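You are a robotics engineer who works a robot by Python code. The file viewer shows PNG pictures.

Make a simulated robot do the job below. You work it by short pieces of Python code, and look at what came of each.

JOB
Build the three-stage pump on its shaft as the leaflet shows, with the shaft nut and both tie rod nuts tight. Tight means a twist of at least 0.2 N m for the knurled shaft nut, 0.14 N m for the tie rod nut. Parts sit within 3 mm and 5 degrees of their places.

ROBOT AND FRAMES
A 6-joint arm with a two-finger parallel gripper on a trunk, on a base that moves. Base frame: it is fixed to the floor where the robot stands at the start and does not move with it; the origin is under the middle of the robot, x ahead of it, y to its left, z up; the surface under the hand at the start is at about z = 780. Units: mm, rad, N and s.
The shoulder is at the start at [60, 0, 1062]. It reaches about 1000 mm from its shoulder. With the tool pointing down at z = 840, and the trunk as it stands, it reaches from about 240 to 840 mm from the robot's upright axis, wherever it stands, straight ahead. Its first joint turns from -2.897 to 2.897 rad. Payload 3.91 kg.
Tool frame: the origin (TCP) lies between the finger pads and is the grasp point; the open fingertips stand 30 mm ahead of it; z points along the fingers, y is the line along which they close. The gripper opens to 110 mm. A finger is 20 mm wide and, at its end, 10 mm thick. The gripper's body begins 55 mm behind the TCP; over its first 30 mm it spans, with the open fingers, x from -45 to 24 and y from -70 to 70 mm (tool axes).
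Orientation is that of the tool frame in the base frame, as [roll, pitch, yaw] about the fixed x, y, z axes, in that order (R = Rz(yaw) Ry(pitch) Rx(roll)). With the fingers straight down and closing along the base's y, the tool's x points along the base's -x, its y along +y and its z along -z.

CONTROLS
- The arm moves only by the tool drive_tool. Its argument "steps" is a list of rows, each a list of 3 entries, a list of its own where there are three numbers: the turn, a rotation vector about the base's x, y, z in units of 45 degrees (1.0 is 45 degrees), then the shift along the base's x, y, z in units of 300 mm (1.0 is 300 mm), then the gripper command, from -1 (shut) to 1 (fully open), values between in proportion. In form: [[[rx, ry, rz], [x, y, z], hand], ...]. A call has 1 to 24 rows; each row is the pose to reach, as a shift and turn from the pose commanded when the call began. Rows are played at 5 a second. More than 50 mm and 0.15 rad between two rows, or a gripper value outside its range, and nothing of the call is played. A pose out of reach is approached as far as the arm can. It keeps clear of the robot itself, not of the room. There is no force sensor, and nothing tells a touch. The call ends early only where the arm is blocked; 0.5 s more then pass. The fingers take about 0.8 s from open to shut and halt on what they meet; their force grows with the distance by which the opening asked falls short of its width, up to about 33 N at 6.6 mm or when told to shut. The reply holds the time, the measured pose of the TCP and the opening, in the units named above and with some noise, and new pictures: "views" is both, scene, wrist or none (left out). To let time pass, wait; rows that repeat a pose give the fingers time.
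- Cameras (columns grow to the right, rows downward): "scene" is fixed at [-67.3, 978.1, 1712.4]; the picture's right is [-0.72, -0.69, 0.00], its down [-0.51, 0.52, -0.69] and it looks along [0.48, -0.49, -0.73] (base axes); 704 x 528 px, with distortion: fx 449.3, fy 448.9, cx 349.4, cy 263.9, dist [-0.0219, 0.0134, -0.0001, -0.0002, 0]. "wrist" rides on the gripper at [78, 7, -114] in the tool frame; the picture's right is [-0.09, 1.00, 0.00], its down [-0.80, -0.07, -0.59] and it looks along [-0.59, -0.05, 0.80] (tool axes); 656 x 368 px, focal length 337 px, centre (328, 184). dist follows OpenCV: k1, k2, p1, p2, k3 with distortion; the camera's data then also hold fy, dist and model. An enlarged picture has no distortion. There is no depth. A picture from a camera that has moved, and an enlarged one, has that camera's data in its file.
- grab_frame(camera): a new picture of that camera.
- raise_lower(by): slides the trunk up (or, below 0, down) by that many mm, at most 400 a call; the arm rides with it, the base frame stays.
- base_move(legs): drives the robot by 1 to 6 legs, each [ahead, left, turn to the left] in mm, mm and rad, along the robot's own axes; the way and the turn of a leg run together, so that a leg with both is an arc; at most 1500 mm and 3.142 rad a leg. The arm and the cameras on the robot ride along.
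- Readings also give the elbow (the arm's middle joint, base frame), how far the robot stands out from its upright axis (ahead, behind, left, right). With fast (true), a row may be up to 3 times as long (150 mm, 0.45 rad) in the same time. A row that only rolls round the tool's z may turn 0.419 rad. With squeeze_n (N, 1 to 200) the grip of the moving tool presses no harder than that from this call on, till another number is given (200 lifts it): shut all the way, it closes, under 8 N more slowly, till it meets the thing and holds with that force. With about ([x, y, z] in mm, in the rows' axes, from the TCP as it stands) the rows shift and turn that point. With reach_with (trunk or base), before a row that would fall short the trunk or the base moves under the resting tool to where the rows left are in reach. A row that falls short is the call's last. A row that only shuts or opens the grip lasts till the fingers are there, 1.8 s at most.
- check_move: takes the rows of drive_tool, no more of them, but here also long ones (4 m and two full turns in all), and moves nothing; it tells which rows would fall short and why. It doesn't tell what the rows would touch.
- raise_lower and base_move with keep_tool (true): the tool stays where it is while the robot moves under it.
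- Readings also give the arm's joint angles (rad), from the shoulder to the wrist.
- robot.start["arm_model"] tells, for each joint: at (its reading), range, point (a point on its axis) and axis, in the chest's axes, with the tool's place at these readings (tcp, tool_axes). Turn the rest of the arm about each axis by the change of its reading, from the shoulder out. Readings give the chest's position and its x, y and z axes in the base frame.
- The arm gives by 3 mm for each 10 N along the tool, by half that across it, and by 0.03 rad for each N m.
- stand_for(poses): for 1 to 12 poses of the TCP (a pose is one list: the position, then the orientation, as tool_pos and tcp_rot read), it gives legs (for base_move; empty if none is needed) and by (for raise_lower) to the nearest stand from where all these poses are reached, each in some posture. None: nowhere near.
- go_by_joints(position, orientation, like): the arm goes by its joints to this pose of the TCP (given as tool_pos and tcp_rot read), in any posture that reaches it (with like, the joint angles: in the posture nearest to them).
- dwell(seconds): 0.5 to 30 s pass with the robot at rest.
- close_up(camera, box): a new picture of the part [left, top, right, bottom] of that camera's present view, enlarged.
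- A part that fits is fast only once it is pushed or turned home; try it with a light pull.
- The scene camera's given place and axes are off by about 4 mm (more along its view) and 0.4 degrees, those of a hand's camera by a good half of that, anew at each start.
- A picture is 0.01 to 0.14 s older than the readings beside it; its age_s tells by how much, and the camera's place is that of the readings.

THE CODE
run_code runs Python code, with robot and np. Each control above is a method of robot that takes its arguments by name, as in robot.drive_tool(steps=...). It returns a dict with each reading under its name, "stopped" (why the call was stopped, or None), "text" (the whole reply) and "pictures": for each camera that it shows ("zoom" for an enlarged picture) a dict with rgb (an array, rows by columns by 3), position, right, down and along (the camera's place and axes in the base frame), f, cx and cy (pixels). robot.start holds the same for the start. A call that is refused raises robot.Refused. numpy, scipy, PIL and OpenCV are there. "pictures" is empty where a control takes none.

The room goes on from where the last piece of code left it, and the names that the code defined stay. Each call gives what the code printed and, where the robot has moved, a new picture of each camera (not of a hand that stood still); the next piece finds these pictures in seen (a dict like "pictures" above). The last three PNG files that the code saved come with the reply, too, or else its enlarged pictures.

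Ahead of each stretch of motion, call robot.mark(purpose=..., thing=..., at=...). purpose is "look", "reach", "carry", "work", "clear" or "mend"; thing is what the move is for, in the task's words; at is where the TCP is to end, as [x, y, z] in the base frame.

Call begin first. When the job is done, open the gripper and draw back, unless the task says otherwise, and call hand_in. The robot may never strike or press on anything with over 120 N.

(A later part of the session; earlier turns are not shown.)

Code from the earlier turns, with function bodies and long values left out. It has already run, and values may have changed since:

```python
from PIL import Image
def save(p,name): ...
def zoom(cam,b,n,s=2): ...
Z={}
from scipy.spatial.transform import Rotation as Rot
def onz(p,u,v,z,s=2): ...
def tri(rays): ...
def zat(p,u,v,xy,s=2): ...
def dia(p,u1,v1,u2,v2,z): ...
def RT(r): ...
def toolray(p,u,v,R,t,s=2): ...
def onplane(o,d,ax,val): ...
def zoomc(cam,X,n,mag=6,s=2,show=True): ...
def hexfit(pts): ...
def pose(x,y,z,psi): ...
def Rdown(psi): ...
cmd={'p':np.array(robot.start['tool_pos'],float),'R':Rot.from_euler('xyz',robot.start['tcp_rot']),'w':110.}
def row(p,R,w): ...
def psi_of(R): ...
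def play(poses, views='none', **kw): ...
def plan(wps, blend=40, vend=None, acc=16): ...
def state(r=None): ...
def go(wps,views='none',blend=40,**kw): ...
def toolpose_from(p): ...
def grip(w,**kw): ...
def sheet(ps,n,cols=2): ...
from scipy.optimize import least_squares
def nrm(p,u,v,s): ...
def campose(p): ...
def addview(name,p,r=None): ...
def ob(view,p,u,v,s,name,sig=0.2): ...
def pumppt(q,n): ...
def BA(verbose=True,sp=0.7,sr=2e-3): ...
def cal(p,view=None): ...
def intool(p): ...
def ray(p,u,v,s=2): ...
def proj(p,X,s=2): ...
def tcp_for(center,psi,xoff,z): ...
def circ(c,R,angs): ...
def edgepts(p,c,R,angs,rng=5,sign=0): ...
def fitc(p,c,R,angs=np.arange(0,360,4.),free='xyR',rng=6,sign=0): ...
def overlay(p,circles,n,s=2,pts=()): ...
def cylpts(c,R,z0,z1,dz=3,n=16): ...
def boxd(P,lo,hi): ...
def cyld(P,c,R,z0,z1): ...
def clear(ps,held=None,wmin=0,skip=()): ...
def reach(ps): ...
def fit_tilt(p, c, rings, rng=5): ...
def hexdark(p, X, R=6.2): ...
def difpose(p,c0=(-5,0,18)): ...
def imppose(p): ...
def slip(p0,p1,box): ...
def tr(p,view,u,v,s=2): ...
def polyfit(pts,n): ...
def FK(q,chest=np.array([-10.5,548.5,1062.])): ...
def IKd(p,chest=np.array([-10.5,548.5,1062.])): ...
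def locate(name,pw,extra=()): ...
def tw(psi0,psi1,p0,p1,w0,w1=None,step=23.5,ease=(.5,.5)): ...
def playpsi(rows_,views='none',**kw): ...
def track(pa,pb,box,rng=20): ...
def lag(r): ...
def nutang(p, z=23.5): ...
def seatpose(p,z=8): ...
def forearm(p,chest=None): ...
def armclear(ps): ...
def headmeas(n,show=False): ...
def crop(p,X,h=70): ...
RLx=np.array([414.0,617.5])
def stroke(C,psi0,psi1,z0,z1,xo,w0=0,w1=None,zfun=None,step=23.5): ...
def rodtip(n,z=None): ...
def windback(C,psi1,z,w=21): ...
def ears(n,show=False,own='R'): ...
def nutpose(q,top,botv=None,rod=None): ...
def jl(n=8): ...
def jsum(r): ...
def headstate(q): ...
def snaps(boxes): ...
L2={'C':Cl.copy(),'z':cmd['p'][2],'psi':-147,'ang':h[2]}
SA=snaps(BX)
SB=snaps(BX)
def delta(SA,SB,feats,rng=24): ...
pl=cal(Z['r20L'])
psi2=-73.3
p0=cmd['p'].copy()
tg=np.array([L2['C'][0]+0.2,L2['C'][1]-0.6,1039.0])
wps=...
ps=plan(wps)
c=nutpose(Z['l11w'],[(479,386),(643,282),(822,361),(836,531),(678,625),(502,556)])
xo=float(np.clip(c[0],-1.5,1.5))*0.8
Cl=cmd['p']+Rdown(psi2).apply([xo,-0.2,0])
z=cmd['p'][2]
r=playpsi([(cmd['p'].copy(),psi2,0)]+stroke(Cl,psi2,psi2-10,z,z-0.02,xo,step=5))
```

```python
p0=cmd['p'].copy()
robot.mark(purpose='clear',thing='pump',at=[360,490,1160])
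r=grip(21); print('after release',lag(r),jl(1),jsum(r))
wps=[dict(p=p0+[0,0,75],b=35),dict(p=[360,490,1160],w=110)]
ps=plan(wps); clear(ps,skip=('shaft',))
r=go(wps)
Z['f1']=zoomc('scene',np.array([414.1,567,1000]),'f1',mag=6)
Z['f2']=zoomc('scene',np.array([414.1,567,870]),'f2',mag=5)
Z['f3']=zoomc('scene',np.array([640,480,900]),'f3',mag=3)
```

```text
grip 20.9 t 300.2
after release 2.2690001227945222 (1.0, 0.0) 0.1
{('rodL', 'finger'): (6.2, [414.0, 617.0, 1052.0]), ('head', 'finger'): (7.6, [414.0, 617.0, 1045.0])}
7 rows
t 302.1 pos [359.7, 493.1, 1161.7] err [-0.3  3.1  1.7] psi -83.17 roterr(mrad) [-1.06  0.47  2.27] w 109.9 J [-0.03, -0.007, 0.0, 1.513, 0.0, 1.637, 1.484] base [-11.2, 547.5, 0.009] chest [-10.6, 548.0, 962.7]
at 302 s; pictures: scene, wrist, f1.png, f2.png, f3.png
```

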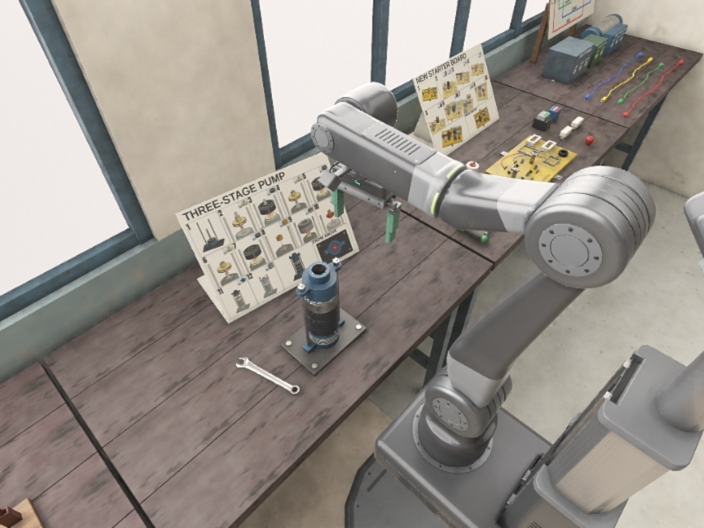

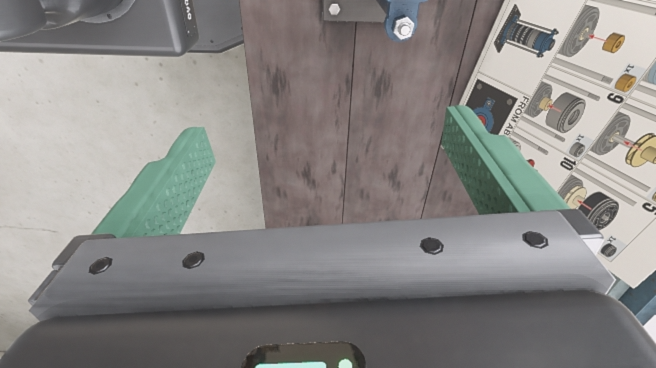

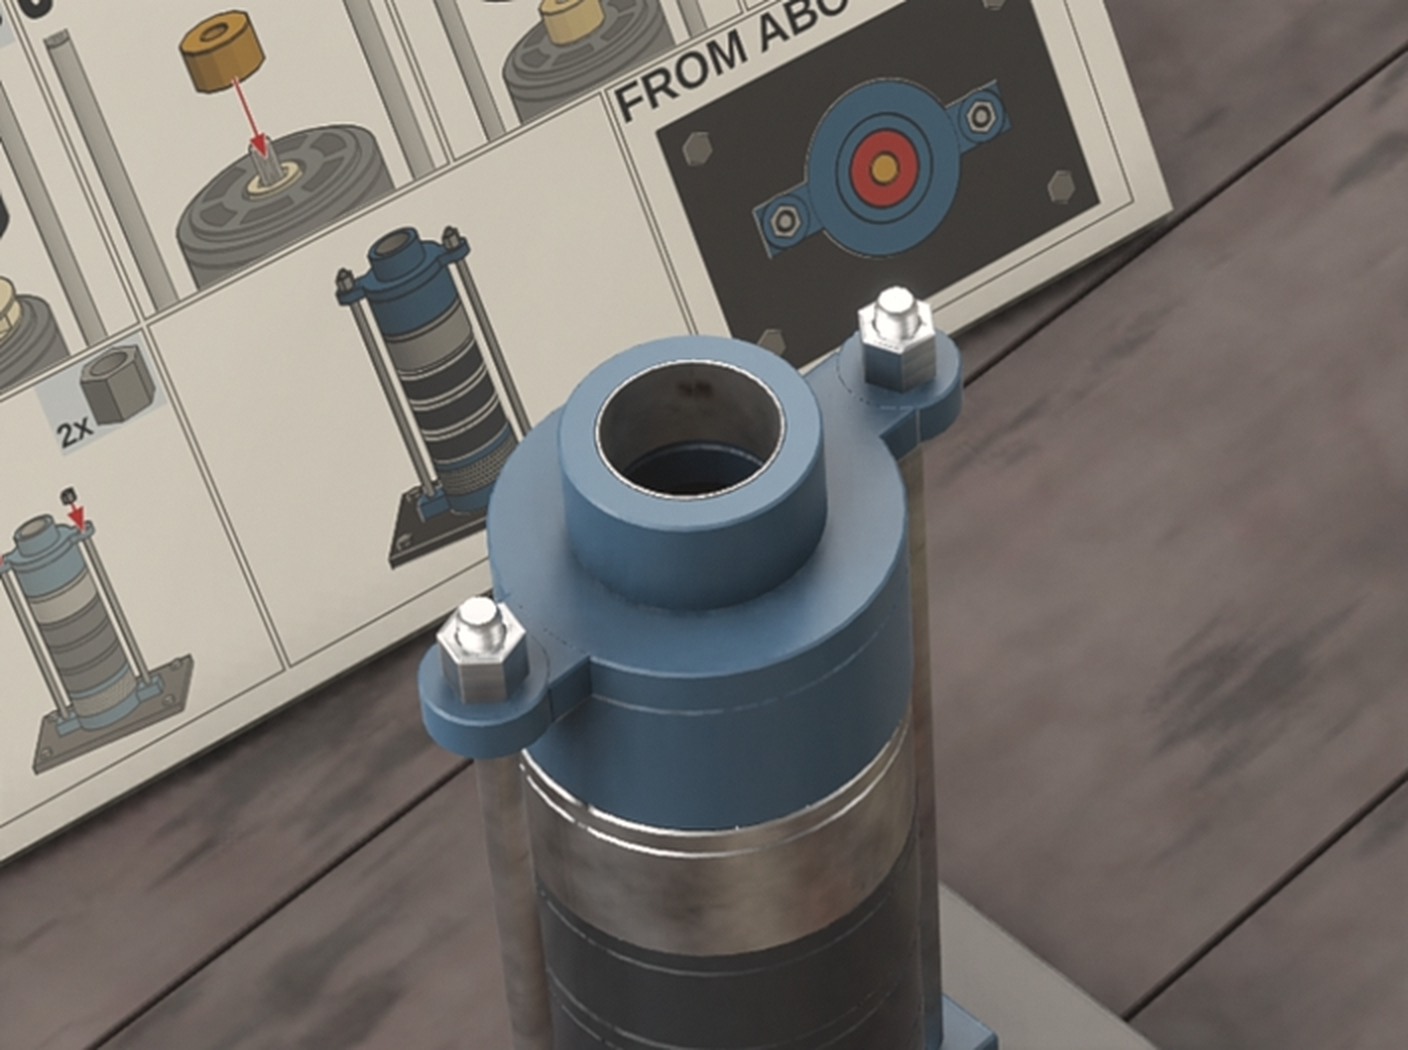

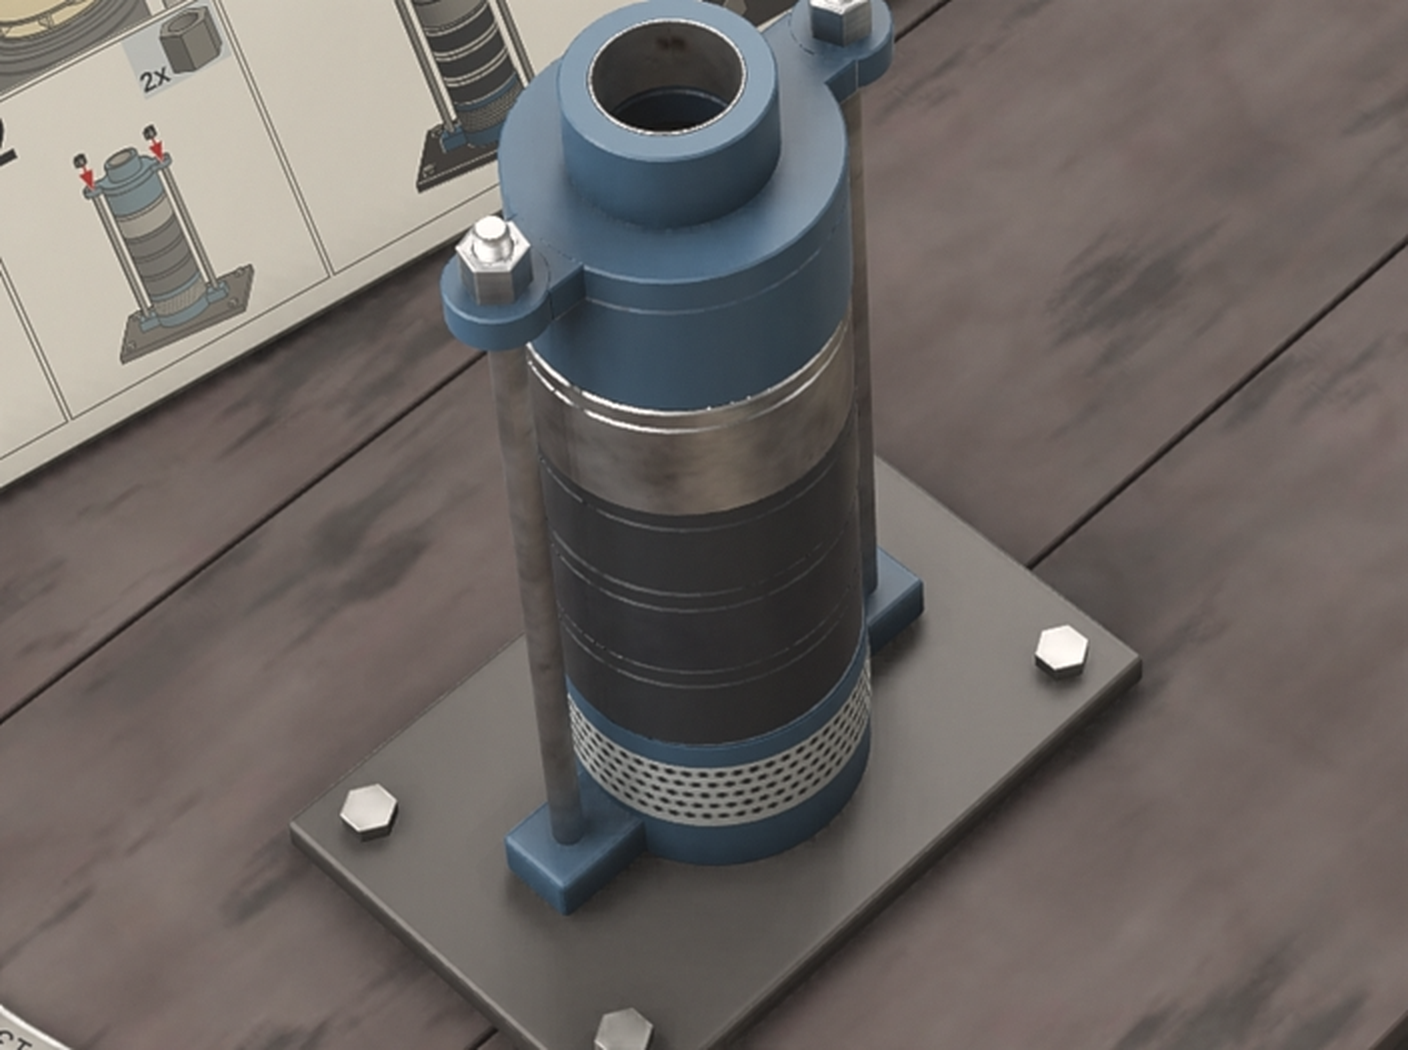

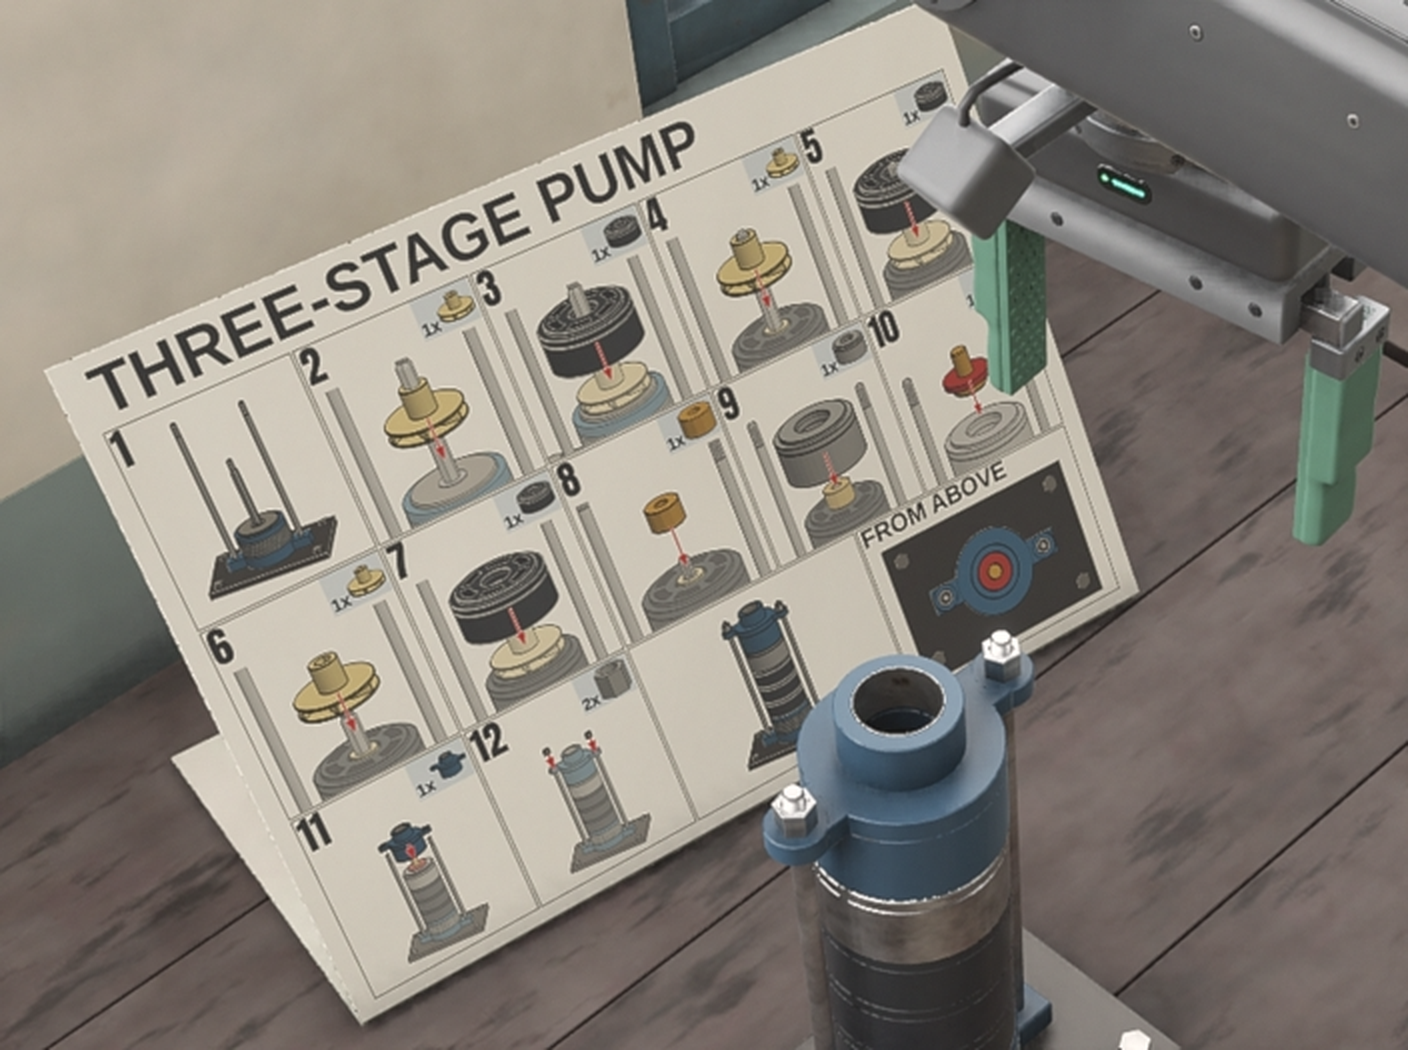

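```python
ps=cal(Z['f1'])
print('head body',fitc(ps,[414.3,567.5,1007.4],37,free='xy',rng=5),'bore',fitc(ps,[414.3,567.5,1029.8],15.9,free='xy',rng=5,sign=1))
pw=cal(Z['r17f']); b=fitc(pw,[414.3,567.5,1029.8],15.9,free='xy',rng=5,sign=1); s=fitc(pw,onz(pw,247,44,994,1),5.8,angs=np.arange(0,360,4.),free='xy',rng=3,sign=-1); print('wrist: bore',b,'poppet stem',s)
a=robot.start['pictures']['scene']['rgb']; c=robot.grab_frame(camera='scene')['pictures']['scene']['rgb']
Image.fromarray(np.hstack([a,c])).save('ba.png')
```

```text
head body (array([ 414.18,  567.76, 1007.4 ,   37.  ]), 0.186, 65) bore (array([ 414.29,  567.9 , 1029.8 ,   15.9 ]), 0.326, 90)
wrist: bore (array([ 414.14,  568.51, 1029.8 ,   15.9 ]), 0.309, 90) poppet stem (array([414.8 , 569.07, 994.  ,   5.8 ]), 0.105, 69)
at 302 s; pictures: ba.png
```

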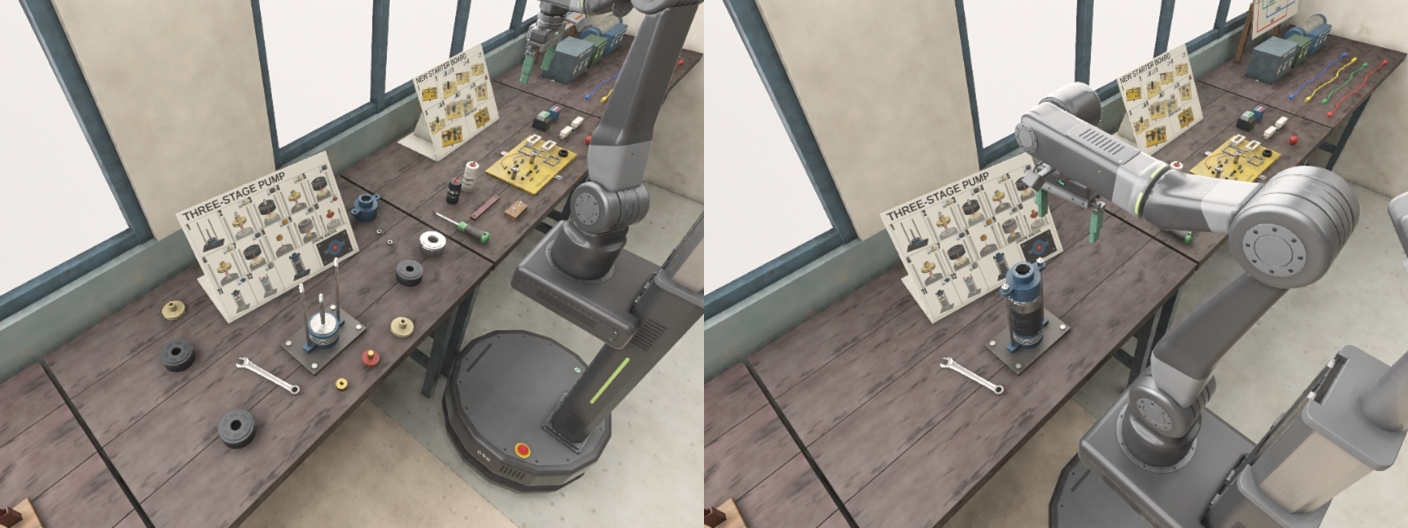

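Request:
hand_in()

```text
Handed in.
```

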